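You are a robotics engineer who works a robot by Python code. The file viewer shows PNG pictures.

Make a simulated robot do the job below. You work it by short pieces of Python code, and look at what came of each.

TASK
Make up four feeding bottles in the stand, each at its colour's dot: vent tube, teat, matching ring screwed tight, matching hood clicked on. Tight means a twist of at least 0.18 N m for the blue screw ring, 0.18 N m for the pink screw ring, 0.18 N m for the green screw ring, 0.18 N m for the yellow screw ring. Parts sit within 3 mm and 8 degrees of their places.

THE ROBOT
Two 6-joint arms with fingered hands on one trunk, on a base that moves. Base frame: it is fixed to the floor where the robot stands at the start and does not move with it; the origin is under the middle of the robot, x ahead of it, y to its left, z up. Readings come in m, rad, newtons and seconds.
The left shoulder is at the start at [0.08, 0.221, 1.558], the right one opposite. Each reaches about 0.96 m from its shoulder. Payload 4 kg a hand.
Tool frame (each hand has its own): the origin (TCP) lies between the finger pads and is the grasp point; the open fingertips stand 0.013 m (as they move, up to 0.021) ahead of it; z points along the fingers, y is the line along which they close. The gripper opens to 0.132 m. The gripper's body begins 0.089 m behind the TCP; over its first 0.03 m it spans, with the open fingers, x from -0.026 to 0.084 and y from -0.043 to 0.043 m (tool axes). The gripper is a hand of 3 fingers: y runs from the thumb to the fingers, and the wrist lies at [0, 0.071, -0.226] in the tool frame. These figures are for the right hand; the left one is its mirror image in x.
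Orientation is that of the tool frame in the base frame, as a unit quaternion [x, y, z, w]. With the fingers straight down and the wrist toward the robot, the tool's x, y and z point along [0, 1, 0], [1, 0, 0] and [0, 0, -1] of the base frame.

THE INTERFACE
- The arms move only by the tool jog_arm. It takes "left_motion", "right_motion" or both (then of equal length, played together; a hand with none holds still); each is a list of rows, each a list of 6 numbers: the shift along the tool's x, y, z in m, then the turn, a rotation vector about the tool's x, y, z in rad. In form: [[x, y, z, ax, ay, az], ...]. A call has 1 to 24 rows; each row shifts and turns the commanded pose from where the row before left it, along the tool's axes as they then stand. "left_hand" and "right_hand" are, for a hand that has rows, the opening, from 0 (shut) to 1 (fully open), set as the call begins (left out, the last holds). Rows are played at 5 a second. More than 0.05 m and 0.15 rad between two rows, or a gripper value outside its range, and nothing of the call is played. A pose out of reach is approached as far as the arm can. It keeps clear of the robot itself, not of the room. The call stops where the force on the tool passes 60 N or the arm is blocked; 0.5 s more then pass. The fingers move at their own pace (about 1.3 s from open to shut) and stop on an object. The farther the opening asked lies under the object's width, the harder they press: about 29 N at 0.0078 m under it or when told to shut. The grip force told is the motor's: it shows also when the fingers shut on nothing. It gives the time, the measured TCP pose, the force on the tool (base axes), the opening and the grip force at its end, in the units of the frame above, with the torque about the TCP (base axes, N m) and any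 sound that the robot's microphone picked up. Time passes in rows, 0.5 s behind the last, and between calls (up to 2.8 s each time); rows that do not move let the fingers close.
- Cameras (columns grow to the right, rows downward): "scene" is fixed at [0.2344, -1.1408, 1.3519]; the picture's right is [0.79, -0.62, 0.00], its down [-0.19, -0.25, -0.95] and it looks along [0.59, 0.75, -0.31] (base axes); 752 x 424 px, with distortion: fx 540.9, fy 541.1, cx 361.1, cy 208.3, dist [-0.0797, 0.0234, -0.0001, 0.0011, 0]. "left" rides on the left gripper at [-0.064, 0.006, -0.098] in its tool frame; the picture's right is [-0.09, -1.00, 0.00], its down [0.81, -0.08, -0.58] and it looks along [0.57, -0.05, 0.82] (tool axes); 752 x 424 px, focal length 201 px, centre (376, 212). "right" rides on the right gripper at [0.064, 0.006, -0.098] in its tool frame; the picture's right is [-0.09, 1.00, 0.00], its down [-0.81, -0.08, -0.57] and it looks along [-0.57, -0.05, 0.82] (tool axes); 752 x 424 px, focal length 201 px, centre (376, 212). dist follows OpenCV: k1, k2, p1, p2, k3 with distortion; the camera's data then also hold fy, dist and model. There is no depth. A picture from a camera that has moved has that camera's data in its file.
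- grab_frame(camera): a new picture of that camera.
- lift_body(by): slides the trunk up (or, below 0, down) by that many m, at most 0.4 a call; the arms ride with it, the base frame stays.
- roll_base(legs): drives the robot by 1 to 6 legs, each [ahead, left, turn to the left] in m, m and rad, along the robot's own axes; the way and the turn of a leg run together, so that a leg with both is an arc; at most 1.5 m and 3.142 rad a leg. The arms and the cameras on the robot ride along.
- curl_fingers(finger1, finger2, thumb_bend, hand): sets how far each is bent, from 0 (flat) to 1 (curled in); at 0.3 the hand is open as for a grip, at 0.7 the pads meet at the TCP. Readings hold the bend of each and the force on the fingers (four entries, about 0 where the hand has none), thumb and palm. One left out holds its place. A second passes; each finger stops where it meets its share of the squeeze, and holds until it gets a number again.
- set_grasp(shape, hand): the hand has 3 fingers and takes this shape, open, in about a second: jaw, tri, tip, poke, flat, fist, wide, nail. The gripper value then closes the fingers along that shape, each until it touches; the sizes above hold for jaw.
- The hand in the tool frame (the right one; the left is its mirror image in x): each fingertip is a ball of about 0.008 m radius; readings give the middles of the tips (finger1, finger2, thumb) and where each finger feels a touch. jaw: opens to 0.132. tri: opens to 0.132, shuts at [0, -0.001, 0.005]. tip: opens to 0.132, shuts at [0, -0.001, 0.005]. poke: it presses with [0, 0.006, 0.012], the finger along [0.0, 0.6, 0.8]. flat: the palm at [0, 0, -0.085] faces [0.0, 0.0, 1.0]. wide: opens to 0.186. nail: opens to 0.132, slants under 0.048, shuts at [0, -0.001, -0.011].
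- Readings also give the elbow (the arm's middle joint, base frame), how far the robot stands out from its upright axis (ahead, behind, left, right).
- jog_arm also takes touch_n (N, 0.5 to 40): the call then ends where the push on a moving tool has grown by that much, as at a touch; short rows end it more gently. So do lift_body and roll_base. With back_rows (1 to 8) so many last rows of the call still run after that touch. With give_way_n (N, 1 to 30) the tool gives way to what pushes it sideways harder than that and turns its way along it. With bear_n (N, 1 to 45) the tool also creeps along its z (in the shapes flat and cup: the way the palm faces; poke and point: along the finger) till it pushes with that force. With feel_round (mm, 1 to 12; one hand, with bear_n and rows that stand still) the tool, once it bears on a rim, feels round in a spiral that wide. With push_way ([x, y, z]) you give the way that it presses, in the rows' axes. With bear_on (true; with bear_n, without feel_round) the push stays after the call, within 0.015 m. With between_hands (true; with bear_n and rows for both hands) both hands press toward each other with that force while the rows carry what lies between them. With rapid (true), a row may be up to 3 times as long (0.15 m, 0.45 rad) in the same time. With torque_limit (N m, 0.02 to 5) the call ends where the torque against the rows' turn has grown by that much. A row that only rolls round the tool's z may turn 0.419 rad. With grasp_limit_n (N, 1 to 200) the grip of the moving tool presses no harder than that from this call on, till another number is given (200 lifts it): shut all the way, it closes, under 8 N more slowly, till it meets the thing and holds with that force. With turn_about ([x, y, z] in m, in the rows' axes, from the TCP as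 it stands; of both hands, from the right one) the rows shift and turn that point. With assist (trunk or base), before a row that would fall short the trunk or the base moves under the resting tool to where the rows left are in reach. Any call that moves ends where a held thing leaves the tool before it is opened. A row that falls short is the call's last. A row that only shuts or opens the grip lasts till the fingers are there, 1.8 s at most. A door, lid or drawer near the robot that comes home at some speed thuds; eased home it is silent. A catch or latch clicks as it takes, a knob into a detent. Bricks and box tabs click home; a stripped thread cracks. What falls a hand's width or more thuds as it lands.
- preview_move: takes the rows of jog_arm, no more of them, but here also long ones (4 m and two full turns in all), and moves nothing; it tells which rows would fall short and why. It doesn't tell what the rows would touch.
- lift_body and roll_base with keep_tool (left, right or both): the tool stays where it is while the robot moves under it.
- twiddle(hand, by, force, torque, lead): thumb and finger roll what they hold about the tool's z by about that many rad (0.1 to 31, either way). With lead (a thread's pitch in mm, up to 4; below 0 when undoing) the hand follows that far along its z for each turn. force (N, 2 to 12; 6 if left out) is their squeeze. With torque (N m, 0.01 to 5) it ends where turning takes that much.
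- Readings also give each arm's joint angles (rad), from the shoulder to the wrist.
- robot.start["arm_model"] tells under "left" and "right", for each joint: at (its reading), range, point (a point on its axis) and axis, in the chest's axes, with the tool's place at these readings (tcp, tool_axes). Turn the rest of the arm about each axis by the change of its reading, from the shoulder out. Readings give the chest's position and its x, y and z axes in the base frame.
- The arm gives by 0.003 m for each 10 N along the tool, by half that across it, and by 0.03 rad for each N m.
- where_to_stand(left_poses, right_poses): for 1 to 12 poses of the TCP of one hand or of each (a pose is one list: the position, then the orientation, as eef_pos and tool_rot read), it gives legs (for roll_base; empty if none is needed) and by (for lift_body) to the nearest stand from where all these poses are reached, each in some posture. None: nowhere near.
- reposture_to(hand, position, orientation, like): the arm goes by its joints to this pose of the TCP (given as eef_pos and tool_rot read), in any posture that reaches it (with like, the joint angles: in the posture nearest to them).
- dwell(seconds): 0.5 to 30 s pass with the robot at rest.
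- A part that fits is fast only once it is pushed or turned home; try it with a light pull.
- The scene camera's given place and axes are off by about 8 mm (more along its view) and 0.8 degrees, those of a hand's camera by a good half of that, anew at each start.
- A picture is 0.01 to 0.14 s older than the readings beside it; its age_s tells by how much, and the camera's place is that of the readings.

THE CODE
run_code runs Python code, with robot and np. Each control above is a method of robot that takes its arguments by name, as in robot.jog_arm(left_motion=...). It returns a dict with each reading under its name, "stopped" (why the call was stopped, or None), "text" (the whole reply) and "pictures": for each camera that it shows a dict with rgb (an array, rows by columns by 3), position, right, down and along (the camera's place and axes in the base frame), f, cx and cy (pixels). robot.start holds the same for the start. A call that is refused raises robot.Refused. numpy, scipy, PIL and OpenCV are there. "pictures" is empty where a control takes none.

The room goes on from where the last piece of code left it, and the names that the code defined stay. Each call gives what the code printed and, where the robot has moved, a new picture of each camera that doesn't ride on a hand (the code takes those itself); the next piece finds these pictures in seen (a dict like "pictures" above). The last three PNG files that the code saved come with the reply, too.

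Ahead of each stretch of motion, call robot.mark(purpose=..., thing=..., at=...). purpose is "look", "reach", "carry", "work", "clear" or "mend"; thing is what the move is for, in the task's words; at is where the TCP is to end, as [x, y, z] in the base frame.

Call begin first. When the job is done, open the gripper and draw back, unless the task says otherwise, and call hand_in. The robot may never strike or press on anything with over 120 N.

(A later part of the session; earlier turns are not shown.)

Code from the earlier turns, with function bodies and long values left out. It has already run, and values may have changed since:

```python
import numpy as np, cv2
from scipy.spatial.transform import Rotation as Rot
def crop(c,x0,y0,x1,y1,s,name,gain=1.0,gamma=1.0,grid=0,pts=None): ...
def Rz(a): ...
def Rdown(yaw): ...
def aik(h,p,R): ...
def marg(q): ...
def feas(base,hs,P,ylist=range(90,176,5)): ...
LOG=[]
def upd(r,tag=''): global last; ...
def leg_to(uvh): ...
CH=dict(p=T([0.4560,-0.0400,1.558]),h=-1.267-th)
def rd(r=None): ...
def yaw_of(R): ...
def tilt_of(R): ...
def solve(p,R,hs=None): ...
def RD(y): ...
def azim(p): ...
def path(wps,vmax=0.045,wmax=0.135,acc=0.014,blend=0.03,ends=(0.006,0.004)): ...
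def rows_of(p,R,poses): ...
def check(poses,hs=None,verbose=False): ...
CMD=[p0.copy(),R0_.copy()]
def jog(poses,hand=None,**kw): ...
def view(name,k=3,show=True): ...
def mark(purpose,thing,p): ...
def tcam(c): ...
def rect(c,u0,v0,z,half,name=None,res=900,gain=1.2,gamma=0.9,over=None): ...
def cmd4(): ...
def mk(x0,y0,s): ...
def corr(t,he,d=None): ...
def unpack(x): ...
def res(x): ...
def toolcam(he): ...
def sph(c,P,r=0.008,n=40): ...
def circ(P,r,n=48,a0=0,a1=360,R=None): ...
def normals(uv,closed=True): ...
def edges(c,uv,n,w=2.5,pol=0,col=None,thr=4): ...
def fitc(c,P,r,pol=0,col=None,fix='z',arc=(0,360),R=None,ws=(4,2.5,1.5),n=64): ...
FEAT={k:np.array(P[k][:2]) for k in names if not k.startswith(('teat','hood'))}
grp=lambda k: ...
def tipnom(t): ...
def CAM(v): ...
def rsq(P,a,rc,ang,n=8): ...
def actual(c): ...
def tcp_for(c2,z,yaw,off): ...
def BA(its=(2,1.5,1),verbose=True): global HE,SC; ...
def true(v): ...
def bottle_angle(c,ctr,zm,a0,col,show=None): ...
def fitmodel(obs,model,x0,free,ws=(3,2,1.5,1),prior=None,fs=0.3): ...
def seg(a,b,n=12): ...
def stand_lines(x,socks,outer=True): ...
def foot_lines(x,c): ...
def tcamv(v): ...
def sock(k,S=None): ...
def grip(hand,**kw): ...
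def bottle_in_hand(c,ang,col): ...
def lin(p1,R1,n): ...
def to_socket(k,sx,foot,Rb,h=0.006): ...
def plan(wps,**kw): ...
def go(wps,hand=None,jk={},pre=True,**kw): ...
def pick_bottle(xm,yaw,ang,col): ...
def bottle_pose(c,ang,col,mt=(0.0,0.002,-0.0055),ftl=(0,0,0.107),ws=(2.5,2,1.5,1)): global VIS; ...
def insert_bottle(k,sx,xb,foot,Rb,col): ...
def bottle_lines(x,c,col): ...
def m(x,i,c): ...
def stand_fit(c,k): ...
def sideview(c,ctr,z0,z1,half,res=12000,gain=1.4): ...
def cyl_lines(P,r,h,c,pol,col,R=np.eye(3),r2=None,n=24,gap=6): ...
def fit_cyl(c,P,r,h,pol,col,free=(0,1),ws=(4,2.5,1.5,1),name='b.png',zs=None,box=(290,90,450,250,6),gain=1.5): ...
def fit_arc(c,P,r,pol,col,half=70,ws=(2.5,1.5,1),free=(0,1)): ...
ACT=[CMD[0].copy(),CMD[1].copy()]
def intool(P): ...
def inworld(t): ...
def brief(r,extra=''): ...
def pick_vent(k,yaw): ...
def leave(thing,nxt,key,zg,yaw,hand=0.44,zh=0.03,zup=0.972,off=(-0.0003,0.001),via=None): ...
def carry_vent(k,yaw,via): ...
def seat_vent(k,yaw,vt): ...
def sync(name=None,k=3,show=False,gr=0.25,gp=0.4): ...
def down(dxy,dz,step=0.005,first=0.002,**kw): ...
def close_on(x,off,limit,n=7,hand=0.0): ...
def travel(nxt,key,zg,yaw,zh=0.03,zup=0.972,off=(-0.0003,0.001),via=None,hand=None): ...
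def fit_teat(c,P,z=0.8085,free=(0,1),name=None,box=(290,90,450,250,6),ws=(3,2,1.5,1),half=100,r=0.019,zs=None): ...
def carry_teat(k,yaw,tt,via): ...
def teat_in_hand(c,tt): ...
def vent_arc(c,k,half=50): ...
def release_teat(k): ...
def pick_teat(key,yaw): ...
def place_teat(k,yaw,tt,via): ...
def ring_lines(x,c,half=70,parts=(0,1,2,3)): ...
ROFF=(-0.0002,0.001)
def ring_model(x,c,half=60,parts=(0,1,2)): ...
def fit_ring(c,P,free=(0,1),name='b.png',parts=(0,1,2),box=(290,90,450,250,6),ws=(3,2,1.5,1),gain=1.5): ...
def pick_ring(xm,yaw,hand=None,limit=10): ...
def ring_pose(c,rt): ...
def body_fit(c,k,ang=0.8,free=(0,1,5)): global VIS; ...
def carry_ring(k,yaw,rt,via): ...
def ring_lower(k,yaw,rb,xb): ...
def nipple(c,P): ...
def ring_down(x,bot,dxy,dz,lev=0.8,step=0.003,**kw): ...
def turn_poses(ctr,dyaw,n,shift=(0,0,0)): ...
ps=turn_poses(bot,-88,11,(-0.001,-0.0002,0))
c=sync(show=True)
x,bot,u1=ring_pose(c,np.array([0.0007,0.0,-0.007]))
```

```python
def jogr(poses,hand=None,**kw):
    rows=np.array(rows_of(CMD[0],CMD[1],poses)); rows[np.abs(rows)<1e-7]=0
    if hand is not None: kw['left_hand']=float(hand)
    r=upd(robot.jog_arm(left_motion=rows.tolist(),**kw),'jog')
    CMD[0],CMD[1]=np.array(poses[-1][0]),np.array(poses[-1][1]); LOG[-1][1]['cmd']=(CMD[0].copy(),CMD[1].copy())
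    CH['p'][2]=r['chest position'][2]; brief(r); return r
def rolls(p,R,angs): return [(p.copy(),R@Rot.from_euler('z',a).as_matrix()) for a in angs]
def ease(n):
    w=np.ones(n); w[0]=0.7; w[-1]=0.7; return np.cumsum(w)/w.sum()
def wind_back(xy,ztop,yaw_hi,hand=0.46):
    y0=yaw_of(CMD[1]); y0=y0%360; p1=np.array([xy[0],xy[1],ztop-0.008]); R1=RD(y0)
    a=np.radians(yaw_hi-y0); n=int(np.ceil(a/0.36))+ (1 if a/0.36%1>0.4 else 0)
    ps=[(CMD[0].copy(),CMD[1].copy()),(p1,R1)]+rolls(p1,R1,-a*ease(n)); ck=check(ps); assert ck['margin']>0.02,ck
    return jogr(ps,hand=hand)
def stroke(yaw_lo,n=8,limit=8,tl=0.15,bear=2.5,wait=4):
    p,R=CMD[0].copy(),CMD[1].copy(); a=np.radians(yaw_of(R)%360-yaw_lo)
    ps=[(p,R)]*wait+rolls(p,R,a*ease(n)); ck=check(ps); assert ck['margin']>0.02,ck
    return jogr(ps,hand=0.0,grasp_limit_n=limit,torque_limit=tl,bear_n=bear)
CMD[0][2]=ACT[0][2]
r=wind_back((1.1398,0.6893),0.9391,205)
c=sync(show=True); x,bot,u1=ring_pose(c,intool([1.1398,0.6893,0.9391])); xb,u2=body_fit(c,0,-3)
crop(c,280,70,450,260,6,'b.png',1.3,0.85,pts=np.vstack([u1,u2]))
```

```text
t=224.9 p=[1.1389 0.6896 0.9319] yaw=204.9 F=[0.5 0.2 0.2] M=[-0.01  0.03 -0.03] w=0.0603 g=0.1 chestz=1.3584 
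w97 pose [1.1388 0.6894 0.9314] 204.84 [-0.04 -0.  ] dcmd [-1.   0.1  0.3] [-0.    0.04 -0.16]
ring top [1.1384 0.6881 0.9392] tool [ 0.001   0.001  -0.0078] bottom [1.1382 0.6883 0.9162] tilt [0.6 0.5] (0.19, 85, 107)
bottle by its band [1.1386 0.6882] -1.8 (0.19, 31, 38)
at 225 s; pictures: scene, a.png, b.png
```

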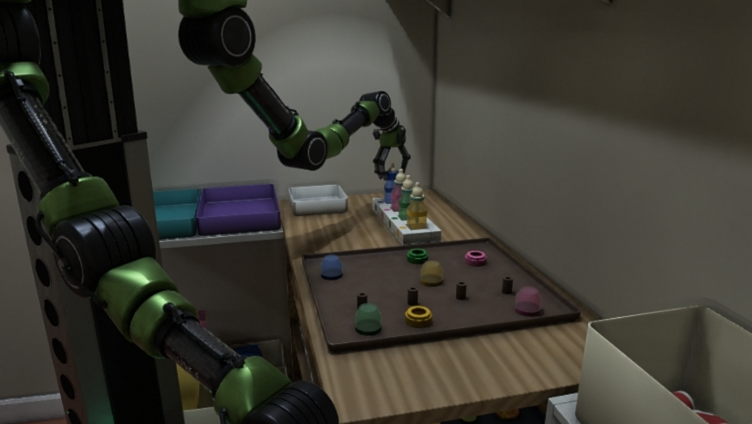

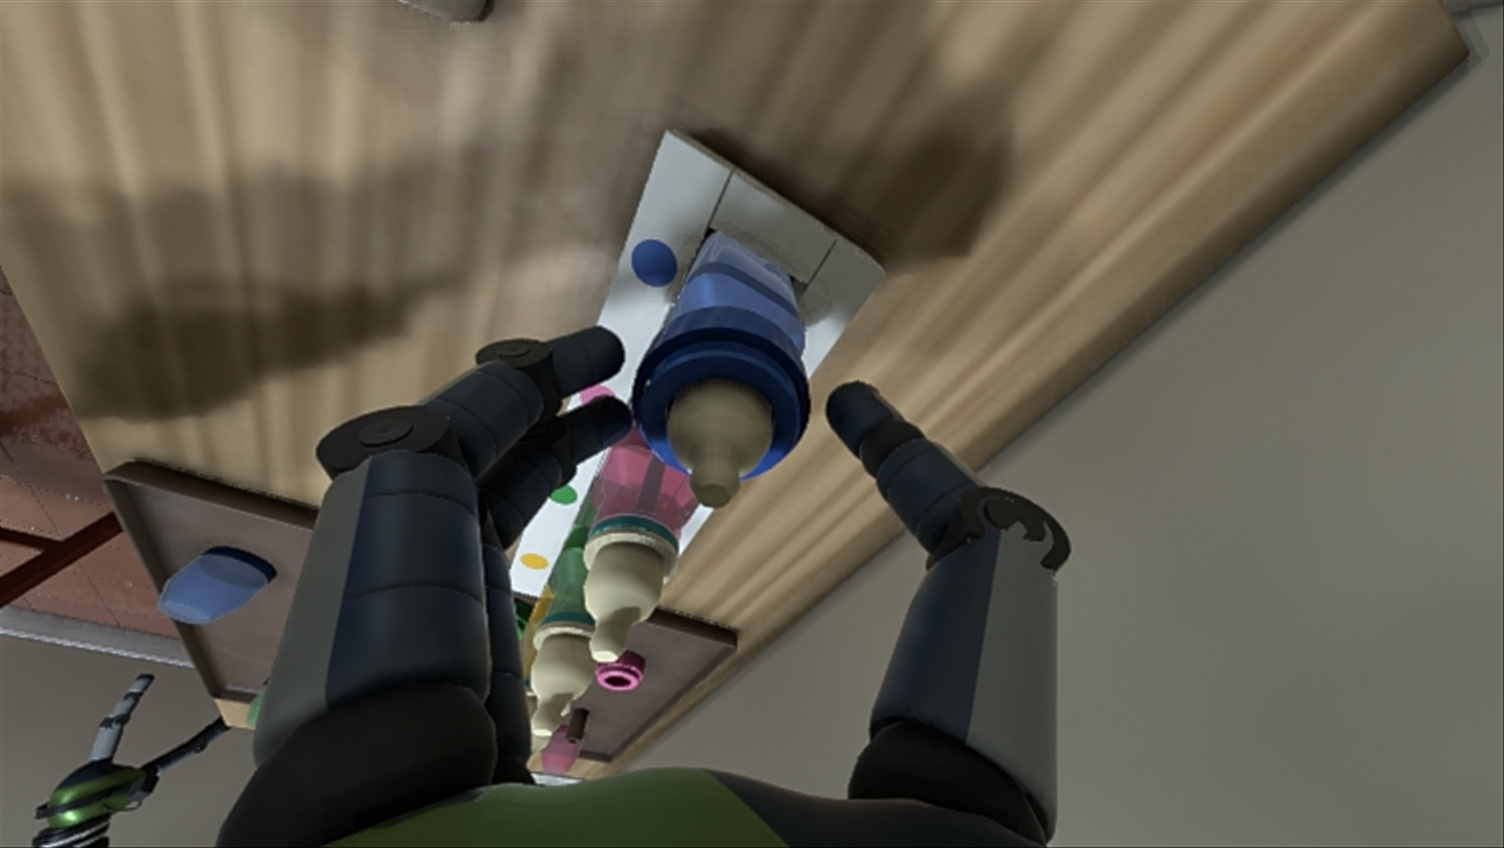

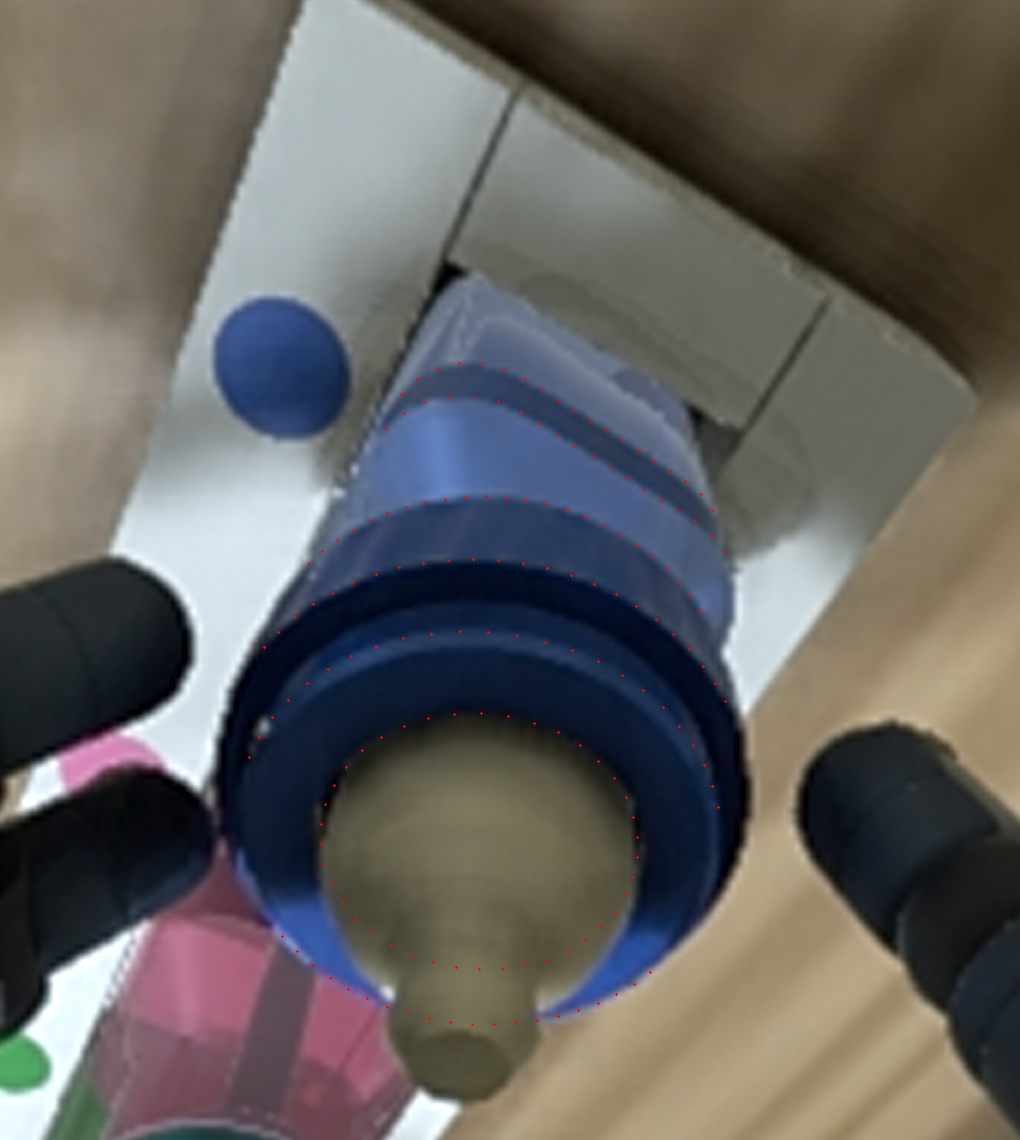

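```python
r=stroke(115)
c=sync(); x,bot,u1=ring_pose(c,intool([*ACT[0][:2],0.9383]))
crop(c,280,70,450,260,6,'b.png',1.3,0.85,pts=u1)
```

```text
t=229.1 p=[1.1389 0.6897 0.9297] yaw=114.9 F=[ 0.4 -1.8  1.4] M=[-0.05 -0.04  0.05] w=0.0469 g=8.1 chestz=1.3584 
w98 pose [1.1394 0.6892 0.9295] 114.9 [-0.05  0.  ] dcmd [ 0.  -0.1 -1.7] [ 0.    0.04 -0.1 ]
ring top [1.139  0.69   0.9382] tool [ 0.      0.0009 -0.0087] bottom [1.1392 0.6896 0.9152] tilt [-1.1 -0.5] (0.22, 87, 111)
at 229 s; pictures: scene, b.png
```

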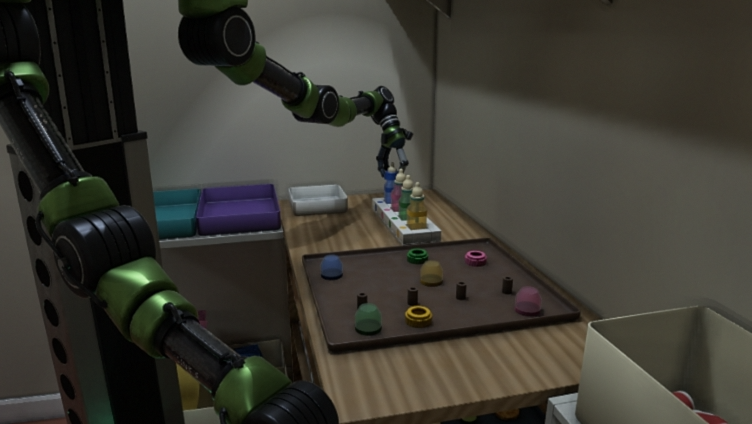

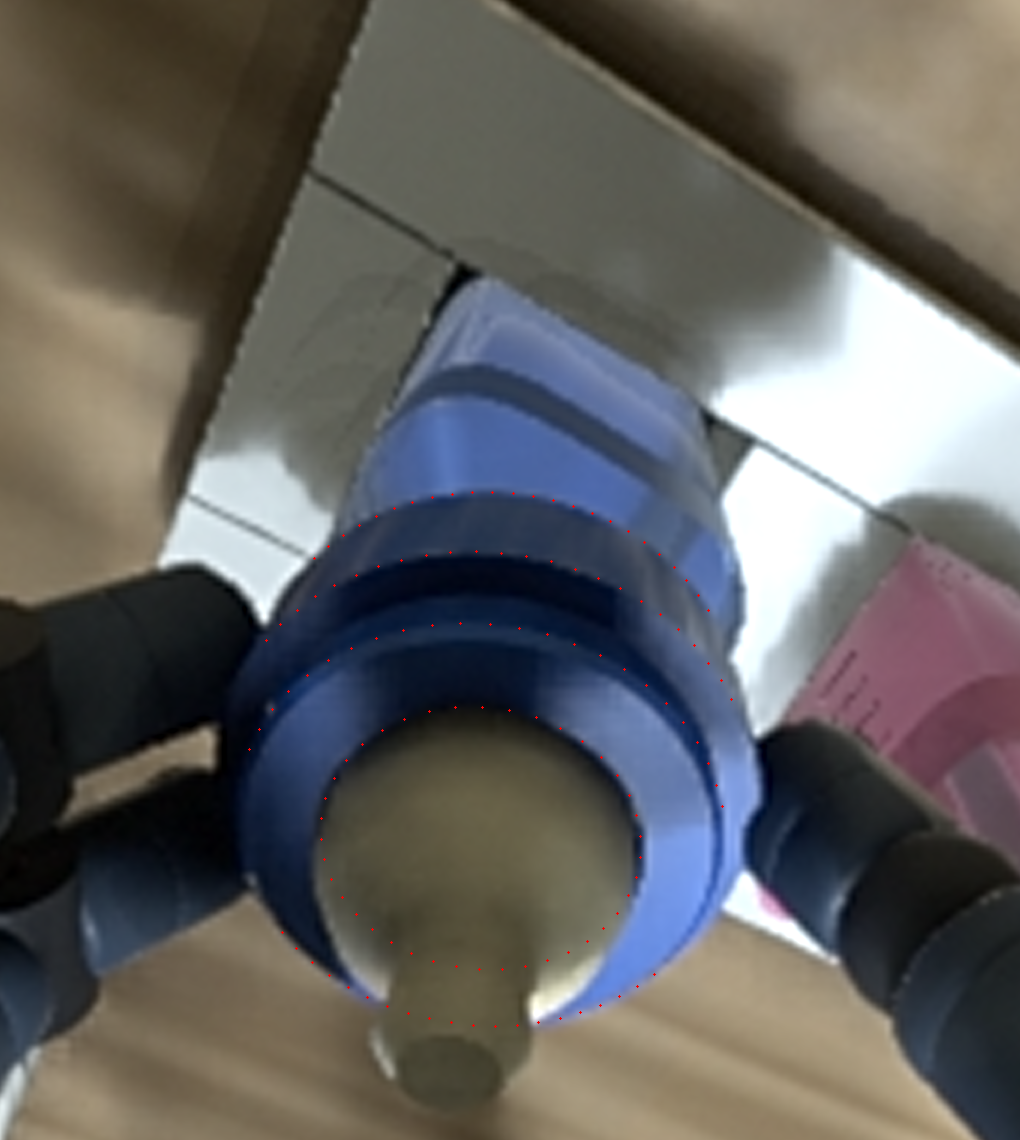

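```python
def cycle(k,xy,zt,hi,lo,**kw):
    CMD[0][2]=ACT[0][2]-0.0003
    wind_back(xy,zt,hi)
    r=stroke(lo,**kw); c=sync(); x,bot,u1=ring_pose(c,intool([*ACT[0][:2],zt-0.001]))
    crop(c,280,70,450,260,6,'b.png',1.3,0.85,pts=u1); return r,x
zt=0.9382
for i in range(3):
    r,x=cycle(0,(1.1398,0.6891),zt,205,115); zt=x[2]
    if r['stopped'] or abs(r['left_wrist_torque'][2])>0.11: break
```

```text
t=232.1 p=[1.1394 0.6899 0.9311] yaw=205.0 F=[ 0.2 -0.2 -0.7] M=[-0.02 -0.02  0.  ] w=0.0601 g=0.0 chestz=1.3584 
t=236.3 p=[1.1398 0.6887 0.9283] yaw=114.9 F=[ 0.2 -0.8  1.3] M=[-0.09 -0.01  0.01] w=0.0472 g=8.0 chestz=1.3584 
w99 pose [1.1406 0.6884 0.9291] 114.94 [ 0.09 -0.19] dcmd [ 0.8 -0.7 -1.1] [-0.19 -0.09 -0.06]
ring top [1.1406 0.6893 0.9375] tool [-0.0004  0.0007 -0.0084] bottom [1.1405 0.689  0.9145] tilt [-0.7  0.4] (0.19, 84, 105)
t=239.1 p=[1.1393 0.689  0.9287] yaw=205.2 F=[-0.1 -0.   0.1] M=[-0.01 -0.    0.03] w=0.0601 g=0.0 chestz=1.3584 
t=243.3 p=[1.1398 0.6887 0.9275] yaw=115.0 F=[-0.3 -1.4  1.5] M=[-0.02 -0.01  0.05] w=0.0465 g=8.1 chestz=1.3584 
w100 pose [1.14   0.6883 0.9277] 115.04 [ 0.21 -0.11] dcmd [ 0.2 -0.8 -1.8] [-0.11 -0.21  0.04]
ring top [1.1402 0.6891 0.9362] tool [-0.0006  0.0006 -0.0085] bottom [1.1401 0.6887 0.9132] tilt [-1.1  0.3] (0.2, 86, 111)
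t=246.2 p=[1.1405 0.6888 0.9289] yaw=205.2 F=[-0.3 -0.7  0.6] M=[-0.02  0.    0.  ] w=0.0603 g=0.1 chestz=1.3584 
t=250.3 p=[1.1395 0.6897 0.9253] yaw=115.2 F=[-1.1 -1.3  3.5] M=[-0.05  0.01  0.04] w=0.0464 g=8.4 chestz=1.3573 
w101 pose [1.1403 0.689  0.9262] 115.14 [ 0.18 -0.01] dcmd [ 0.5 -0.1 -2. ] [-0.02 -0.18  0.14]
ring top [1.1401 0.6899 0.9349] tool [-0.0003  0.0008 -0.0086] bottom [1.1402 0.6894 0.9119] tilt [-1.2 -0.1] (0.19, 88, 110)
at 250 s; pictures: scene, b.png
```

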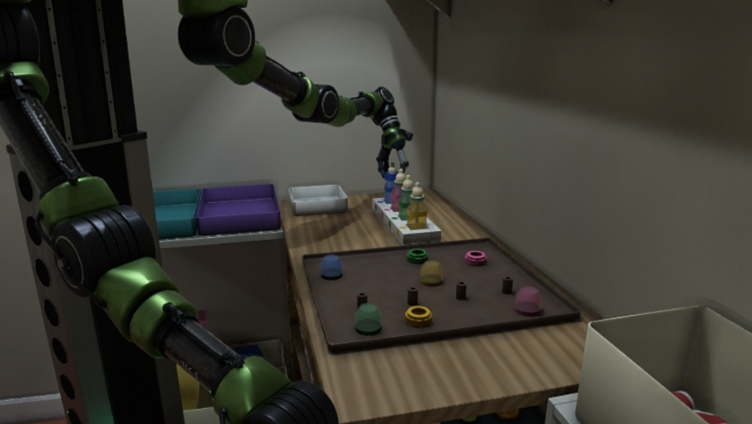

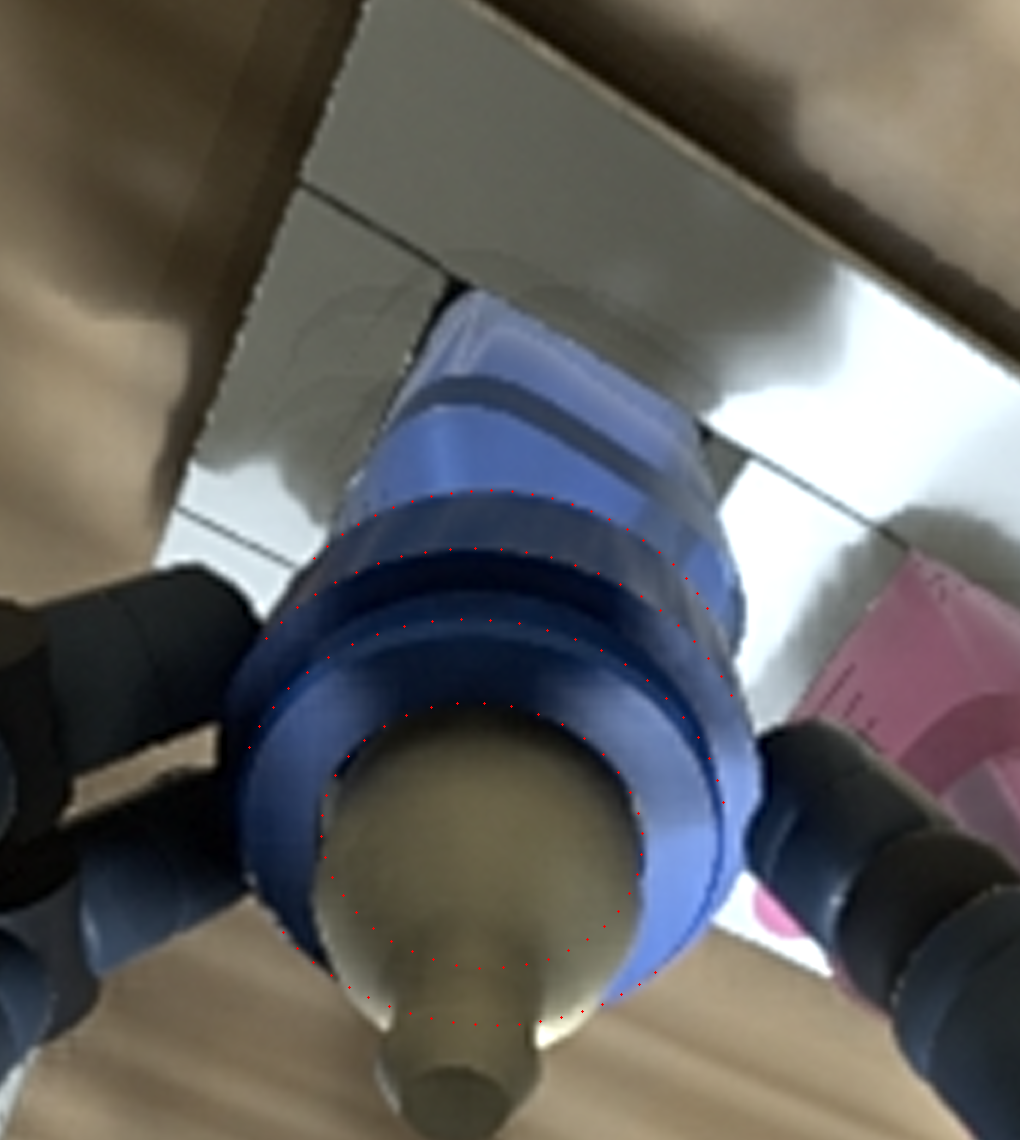

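```python
r,x=cycle(0,(1.1398,0.6891),zt,205,115,n=16,limit=12,tl=0.22,bear=2); zt=x[2]; print(r['left_finger forces'],r['left_fingertips'])
```

```text
t=253.3 p=[1.1405 0.6882 0.9271] yaw=205.2 F=[-0.4 -0.2  0.8] M=[-0.02 -0.01  0.01] w=0.0602 g=0.0 chestz=1.3573 
t=259.2 p=[1.1395 0.6883 0.9256] yaw=115.3 F=[ 0.  -1.4  1.4] M=[-0.04 -0.03  0.01] w=0.0468 g=11.9 chestz=1.3573 
w102 pose [1.1404 0.6892 0.9255] 115.19 [-0.17 -0.08] dcmd [ 0.6  0.1 -1.4] [-0.08  0.17  0.19]
ring top [1.14   0.6902 0.9337] tool [-0.      0.0011 -0.0082] bottom [1.1399 0.6898 0.9107] tilt [-1.1  0.2] (0.2, 86, 108)
[5.8, 6.3, 0.1, 0.0, 12.3, 0.1] [[-0.0119, 0.0314, 0.0046], [0.0123, 0.0323, 0.0052], [-0.0003, -0.0306, 0.0038]]
at 259 s; pictures: scene, b.png
```

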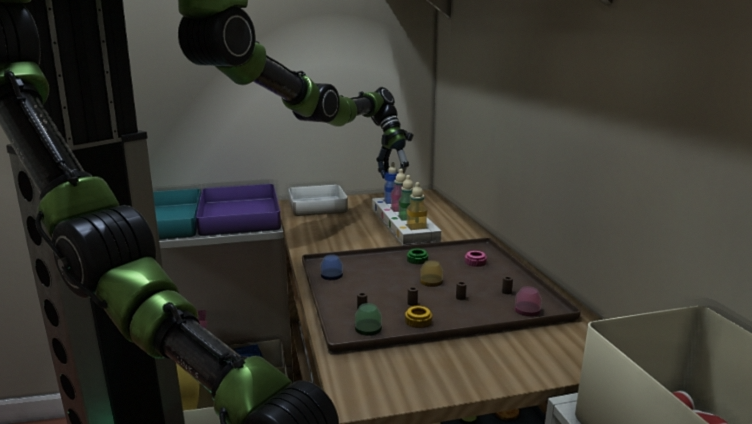

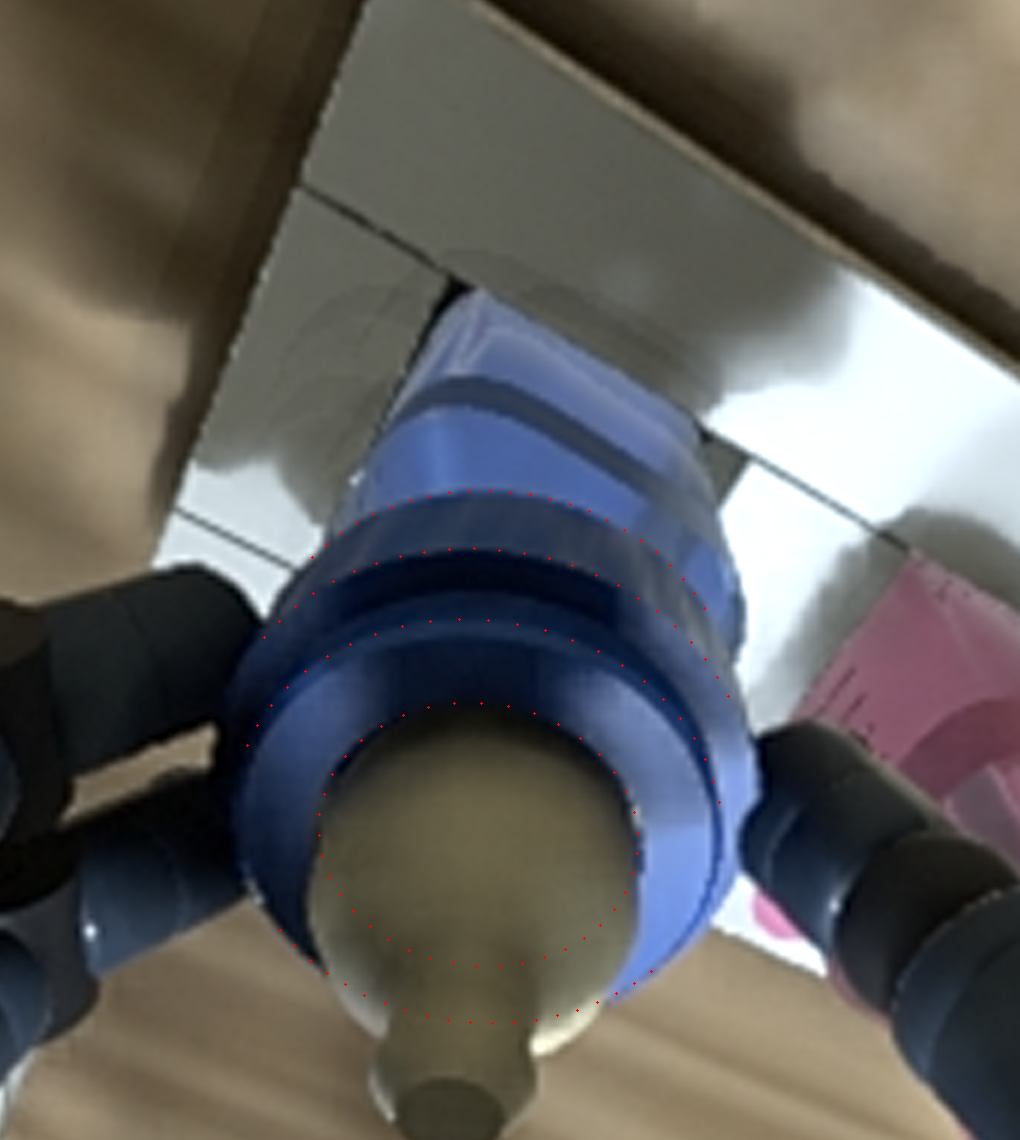

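```python
r,x=cycle(0,(1.1398,0.6892),zt,205,115,n=16,limit=12,tl=0.22,bear=2); zt=x[2]; print(r['left_finger forces'],r['left_fingertips'])
```

```text
t=262.1 p=[1.1397 0.6901 0.9252] yaw=205.2 F=[-0.1 -0.6  0.5] M=[0.   0.01 0.  ] w=0.06 g=0.1 chestz=1.3573 
t=266.2 p=[1.1415 0.689  0.9226] yaw=175.3 F=[0.  0.1 0.8] M=[-0.01 -0.    0.01] w=0.0462 g=11.6 chestz=1.3573 
   | stopped in row 11 (left hand): the torque grew by the amount asked; the commanded pose is now the measured one
w103 pose [1.1409 0.6891 0.9232] 175.28 [-0.35  0.04] dcmd [ 1.1 -0.1 -2.5] [ 0.22  0.3  60.28]
ring top [1.1395 0.6881 0.9329] tool [ 0.001   0.0013 -0.0097] bottom [1.1396 0.6882 0.9099] tilt [ 0.3 -0.2] (0.22, 87, 113)
[5.6, 7.3, 0.0, 0.1, 11.9, 0.1] [[-0.0117, 0.0314, 0.0049], [0.0117, 0.0325, 0.0049], [0.0008, -0.031, 0.0038]]
at 266 s; pictures: scene, b.png
```

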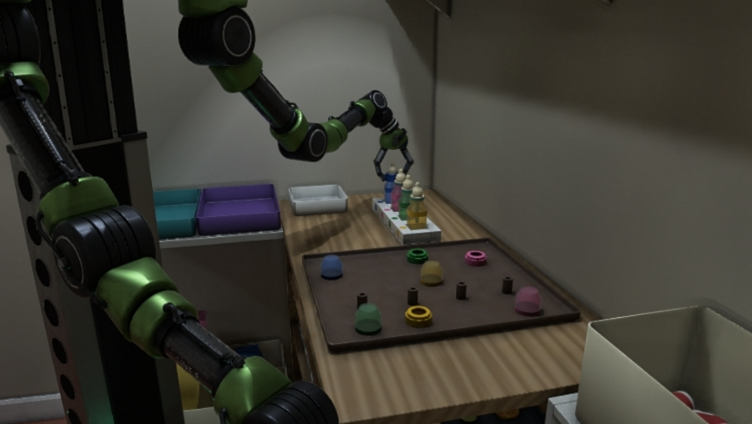

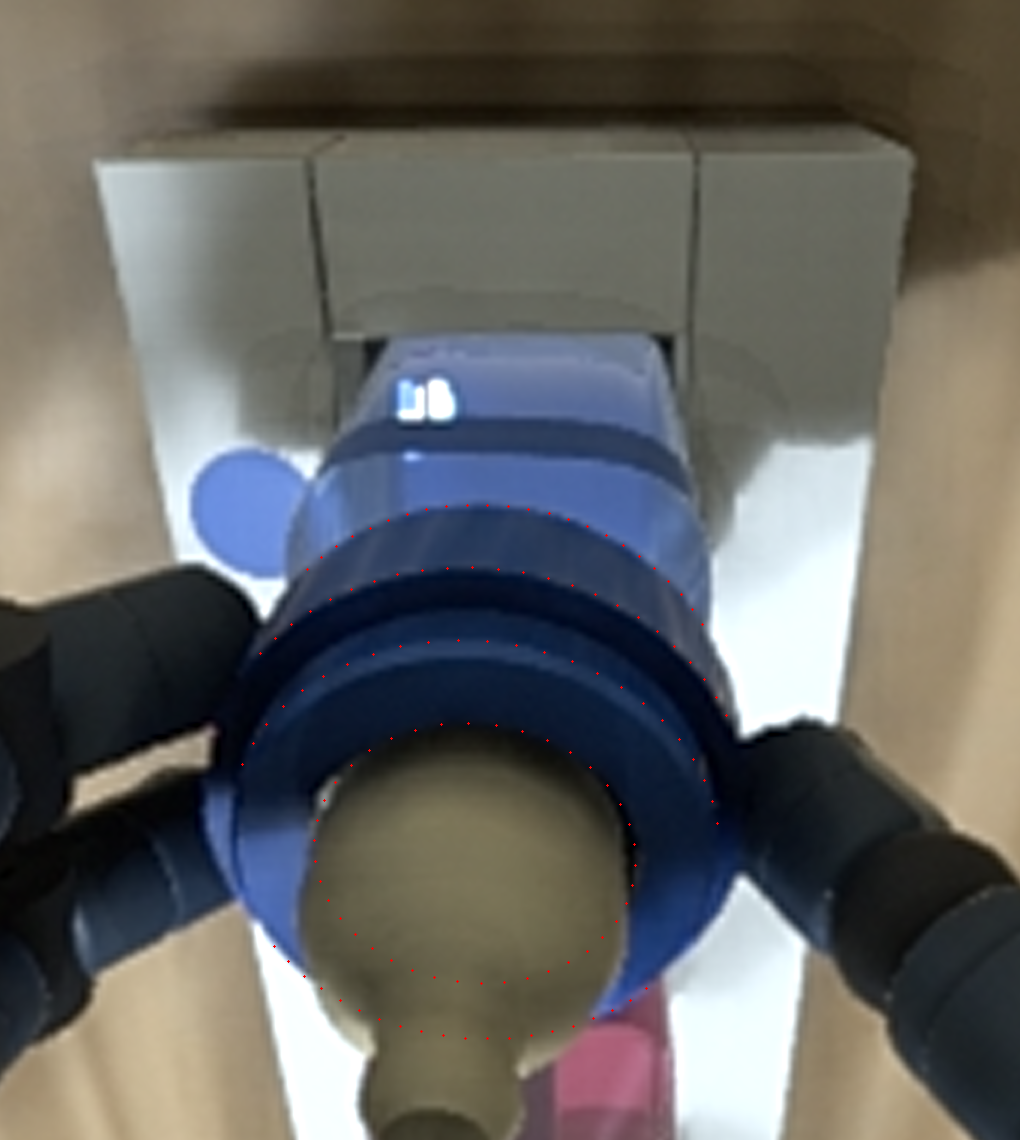

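```python
def snug(tl=0.28,step=0.025,n=12):
    CMD[0],CMD[1]=ACT[0].copy(),ACT[1].copy(); p,R=CMD[0].copy(),CMD[1].copy()
    ps=rolls(p,R,step*np.arange(1,n+1)); ck=check(ps); assert ck['margin']>0.02
    return jogr(ps+[ps[-1]]*3,torque_limit=tl)
r=snug()
c=sync(); x,bot,u1=ring_pose(c,intool(x[:3])); crop(c,280,70,450,260,6,'b.png',1.3,0.85,pts=u1); print(r['left_finger forces'],r['left_fingertips'])
```

```text
t=267.7 p=[1.1413 0.6891 0.9225] yaw=171.7 F=[-0.4  0.6  0.3] M=[-0.01  0.05  0.21] w=0.0462 g=12.2 chestz=1.3573 
   | stopped in row 5 (left hand): the torque grew by the amount asked; the commanded pose is now the measured one
w104 pose [1.1414 0.6884 0.9231] 171.67 [-0.26 -0.03] dcmd [ 0.5 -0.6 -0.1] [-0.   -0.09 13.57]
ring top [1.1399 0.6874 0.9327] tool [ 0.0013  0.0014 -0.0097] bottom [1.1401 0.6876 0.9097] tilt [ 0.5 -0.6] (0.21, 93, 111)
[5.4, 7.3, 0.0, 0.0, 11.8, 0.0] [[-0.0117, 0.0314, 0.0049], [0.0117, 0.0325, 0.0049], [0.0008, -0.031, 0.0038]]
at 268 s; pictures: scene, b.png
```

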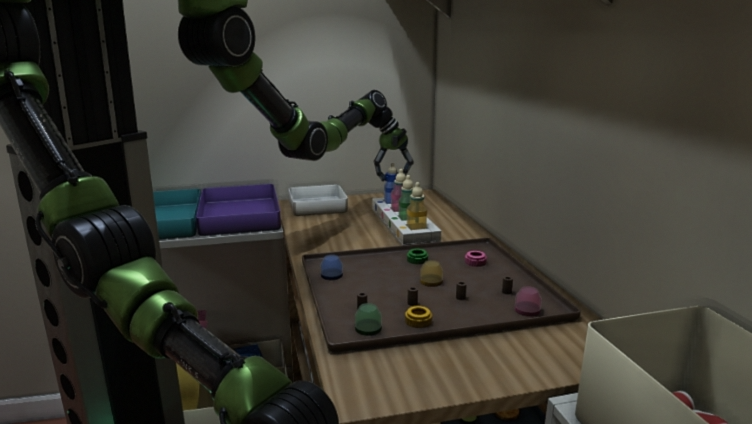

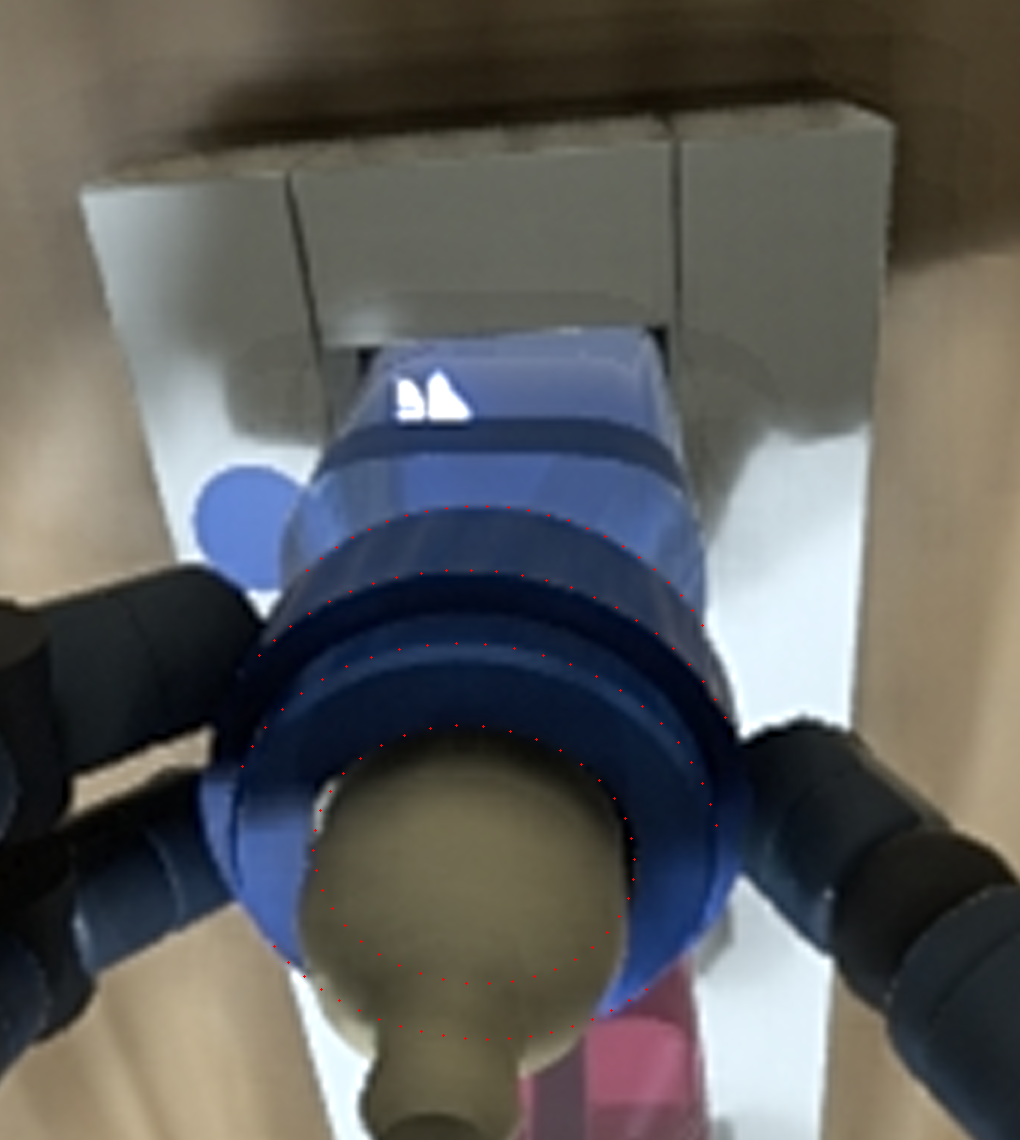

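```python
def go2(wps,hand,still=1,jk={},**kw):
    poses=[(CMD[0].copy(),CMD[1].copy())]*still+plan(wps,**kw); ck=check(poses); print(ck)
    assert ck['margin']>0.02 and len(poses)<=24
    t=robot.preview_move(left_motion=rows_of(CMD[0],CMD[1],poses))['text']; assert t.startswith('every row'),t
    return jog(poses,hand,**jk)
RING={0:x[:3].copy()}
CMD[0],CMD[1]=ACT[0].copy(),ACT[1].copy()
g=tcp_for(FEAT['ring_pink'],0.862,150,ROFF); p=CMD[0]; y0=yaw_of(CMD[1])%360
wps=[(p[0],p[1],1.005,y0),(1.215,0.40,1.0,156),(g[0],g[1]+0.012,g[2]+0.03,150),g]
ps=plan(wps,blend=[0.02,0.06,0.02]); print(check(ps)); print(np.array([np.r_[a,yaw_of(b)] for a,b in ps]))
```

```text
{'margin': np.float64(0.247), 'forearm_low': np.float64(1.035), 'dq': np.float64(0.1), 'n': 17}
[[  1.1414   0.6884   0.9351 171.6654]
 [  1.1414   0.6884   0.9599 171.6654]
 [  1.142    0.6859   0.9969 171.5297]
 [  1.152    0.647    1.0043 169.4167]
 [  1.1626   0.6055   1.0036 167.1614]
 [  1.1732   0.564    1.0028 164.906 ]
 [  1.1838   0.5225   1.0021 162.6506]
 [  1.1944   0.4809   1.0014 160.3953]
 [  1.2048   0.4394   0.9999 158.1574]
 [  1.214    0.3987   0.9906 156.1332]
 [  1.221    0.3608   0.972  154.4701]
 [  1.2264   0.3259   0.9477 153.0953]
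 [  1.2316   0.2917   0.9236 151.7545]
 [  1.2359   0.2634   0.9036 150.6442]
 [  1.2382   0.2455   0.8851 150.0716]
 [  1.2385   0.2381   0.8697 150.    ]
 [  1.2385   0.235    0.862  150.    ]]
at 268 s; pictures: none, as the robot has not moved
```

```python
mark('reach','pink screw ring',(g[0],g[1],0.822))
r=go2(wps,0.52,blend=[0.02,0.06,0.02])
c=sync(show=True); xm,q=fit_ring(c,FEAT['ring_pink']); print(xm,q,intool(xm))
```

```text
{'margin': np.float64(0.247), 'forearm_low': np.float64(1.035), 'dq': np.float64(0.1), 'n': 18}
t=272.7 p=[1.2325 0.2337 0.8624] yaw=149.6 F=[ 0.7 -0.8  0.8] M=[ 0.03 -0.01  0.01] w=0.0681 g=0.0 chestz=1.3572 
w105 pose [1.2335 0.2339 0.8625] 149.56 [0.06 0.09] dcmd [-4.9 -1.1  0.5] [ 0.09 -0.06 -0.44]
Traceback (most recent call last):
  File "code72", line 9, in fit_ring
    x,q=fitmodel([c],lambda x,i,c:[(l[0],l[1],0 if j else l[2],l[3]) for j,l in enumerate(ring_model(x,c,60,parts))],np.array(P[:3],float),list(free),ws=ws)
        ~~~~~~~~^^^^^^^^^^^^^^^^^^^^^^^^^^^^^^^^^^^^^^^^^^^^^^^^^^^^^^^^^^^^^^^^^^^^^^^^^^^^^^^^^^^^^^^^^^^^^^^^^^^^^^^^^^^^^^^^^^^^^^^^^^^^^^^^^^^^^^^^^^^^
  File "code28", line 8, in fitmodel
    for X,Xin,pol,col in model(x,i,c):
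                         ~~~~~^^^^^^^
  File "code72", line 9, in <lambda>
    x,q=fitmodel([c],lambda x,i,c:[(l[0],l[1],0 if j else l[2],l[3]) for j,l in enumerate(ring_model(x,c,60,parts))],np.array(P[:3],float),list(free),ws=ws)
                                                                                          ~~~~~~~~~~^^^^^^^^^^^^^^
  File "code72", line 7, in ring_model
    u,v,zt=x[:3]; return ring_lines([u,v,zt,0.0152,0.0231,zt-0.0074,0.0265,zt-0.023],c,half,parts)
    ^^^^^^
ValueError: not enough values to unpack (expected 3, got 2)
at 273 s; pictures: scene, a.png
```

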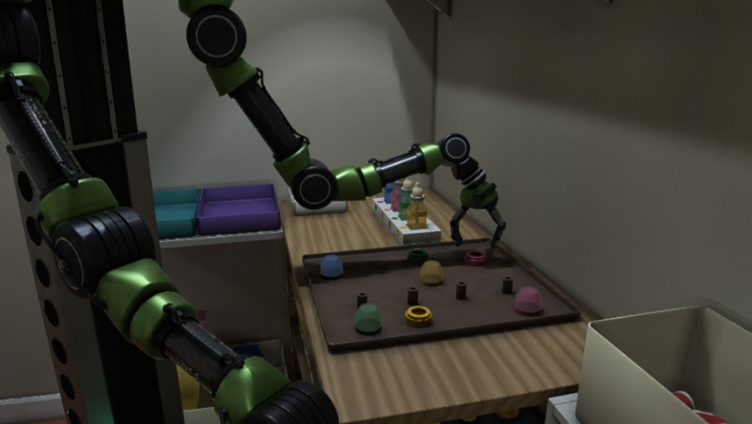

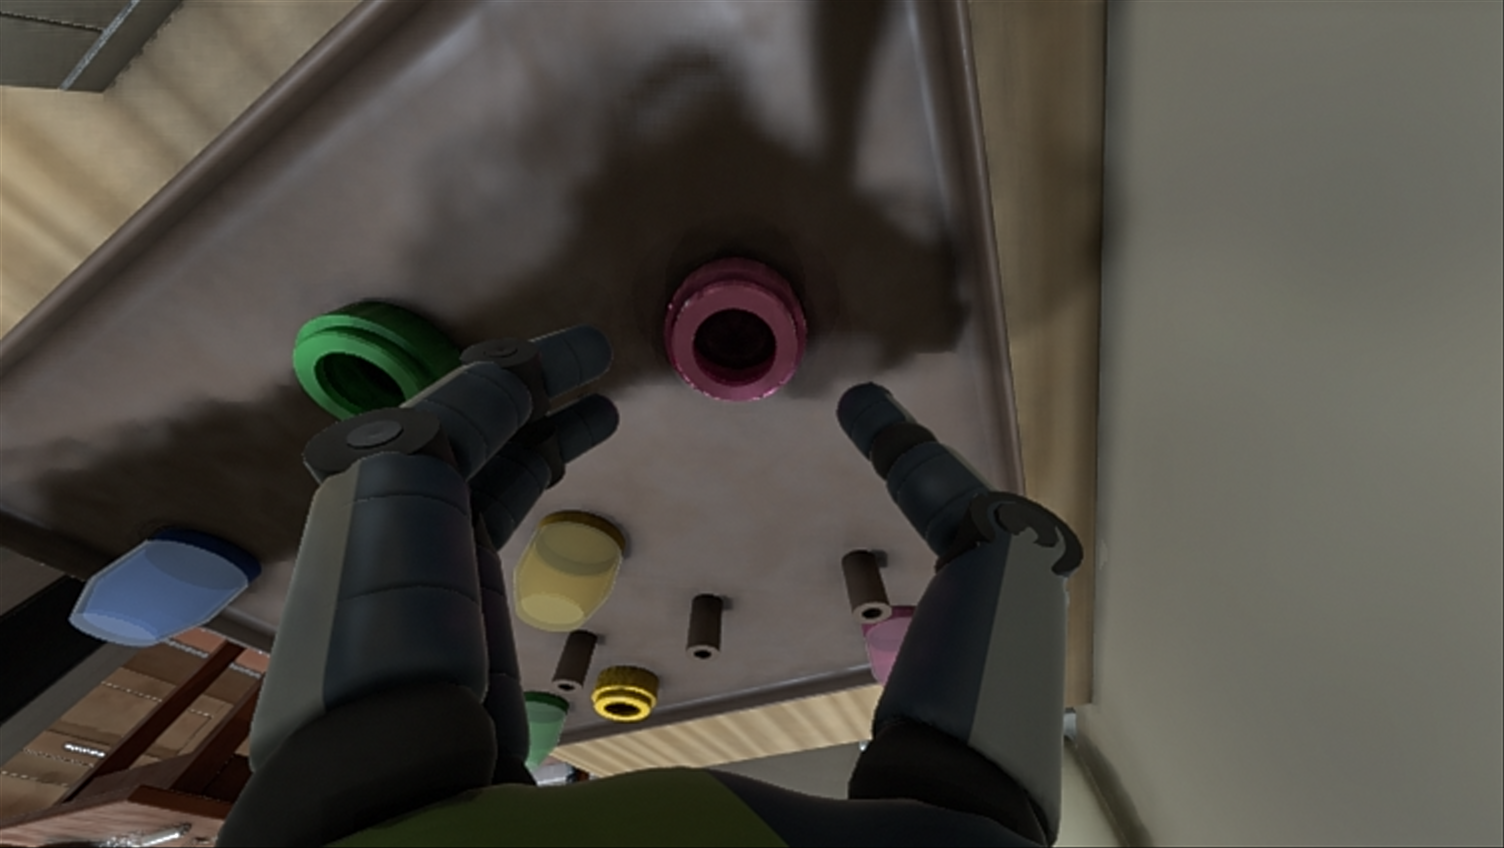

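```python
CMD[0]=ACT[0]+[0.0005,0.0,0]; CMD[1]=ACT[1].copy()
xm,q=fit_ring(c,[*FEAT['ring_pink'],0.829]); print(xm,q,intool(xm))
xg,q=fit_ring(c,[*FEAT['ring_green'],0.829],name=None); print(xg,q)
```

```text
[1.2367 0.2361 0.829 ] (0.29, 55, 81) [-0.0034 -0.0016  0.0336]
[1.0982 0.2834 0.829 ] (0.2, 52, 66)
at 273 s; pictures: b.png
```

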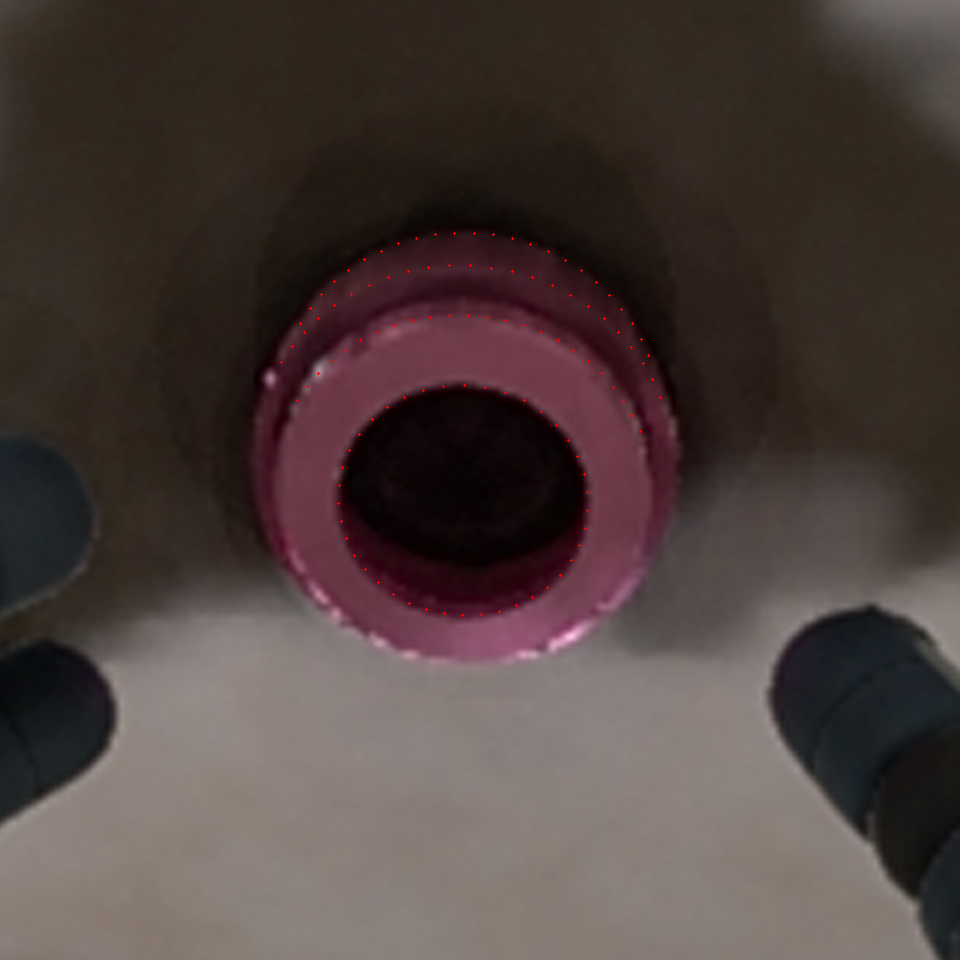

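```python
rt=pick_ring(xm,150)
c=sync(); x,bot,u1=ring_pose(c,rt); crop(c,280,70,450,260,6,'b.png',1.3,0.85,pts=u1)
```

```text
{'margin': np.float64(0.435), 'forearm_low': np.float64(1.032), 'dq': np.float64(0.04), 'n': 4}
t=274.0 p=[1.2379 0.2347 0.822 ] yaw=150.2 F=[-0.5 -0.2  0.1] M=[-0.02  0.04  0.01] w=0.0681 g=0.1 chestz=1.3572 
w106 pose [1.2382 0.2353 0.8221] 150.16 [0.   0.08] dcmd [ 0.7 -0.2  0.1] [ 0.08 -0.    0.16]
before closing [1.237  0.2354 0.829 ] (0.29, 54, 82) [ 0.0005  0.0011 -0.0069]
correction [0.7 0.1 0.3]
t=275.9 p=[1.2378 0.2344 0.8219] yaw=150.2 F=[-0.   0.1  1.1] M=[-0.02  0.01 -0.01] w=0.0473 g=10.0 chestz=1.3572 
[4.7, 5.0, 0.1, 0.0, 9.6, 0.1] [[-0.012, 0.0308, 0.0051], [0.0121, 0.0314, 0.005], [-0.0003, -0.0308, 0.0031]]
w107 pose [1.2381 0.235  0.822 ] 150.15 [0.01 0.08] dcmd [0.3 0.3 0.2] [ 0.06 -0.01  0.11]
held [1.2373 0.2359 0.8311] (0.16, 66, 77) [-0.0004  0.0011 -0.009 ]
w108 pose [1.2381 0.235  0.822 ] 150.15 [0.01 0.08] dcmd [0.2 0.2 0.1] [ 0.04 -0.01  0.09]
ring top [1.2372 0.2357 0.8308] tool [-0.0002  0.0012 -0.0088] bottom [1.2372 0.2355 0.8078] tilt [-0.5 -0.2] (0.12, 95, 105)
at 276 s; pictures: scene, b.png
```

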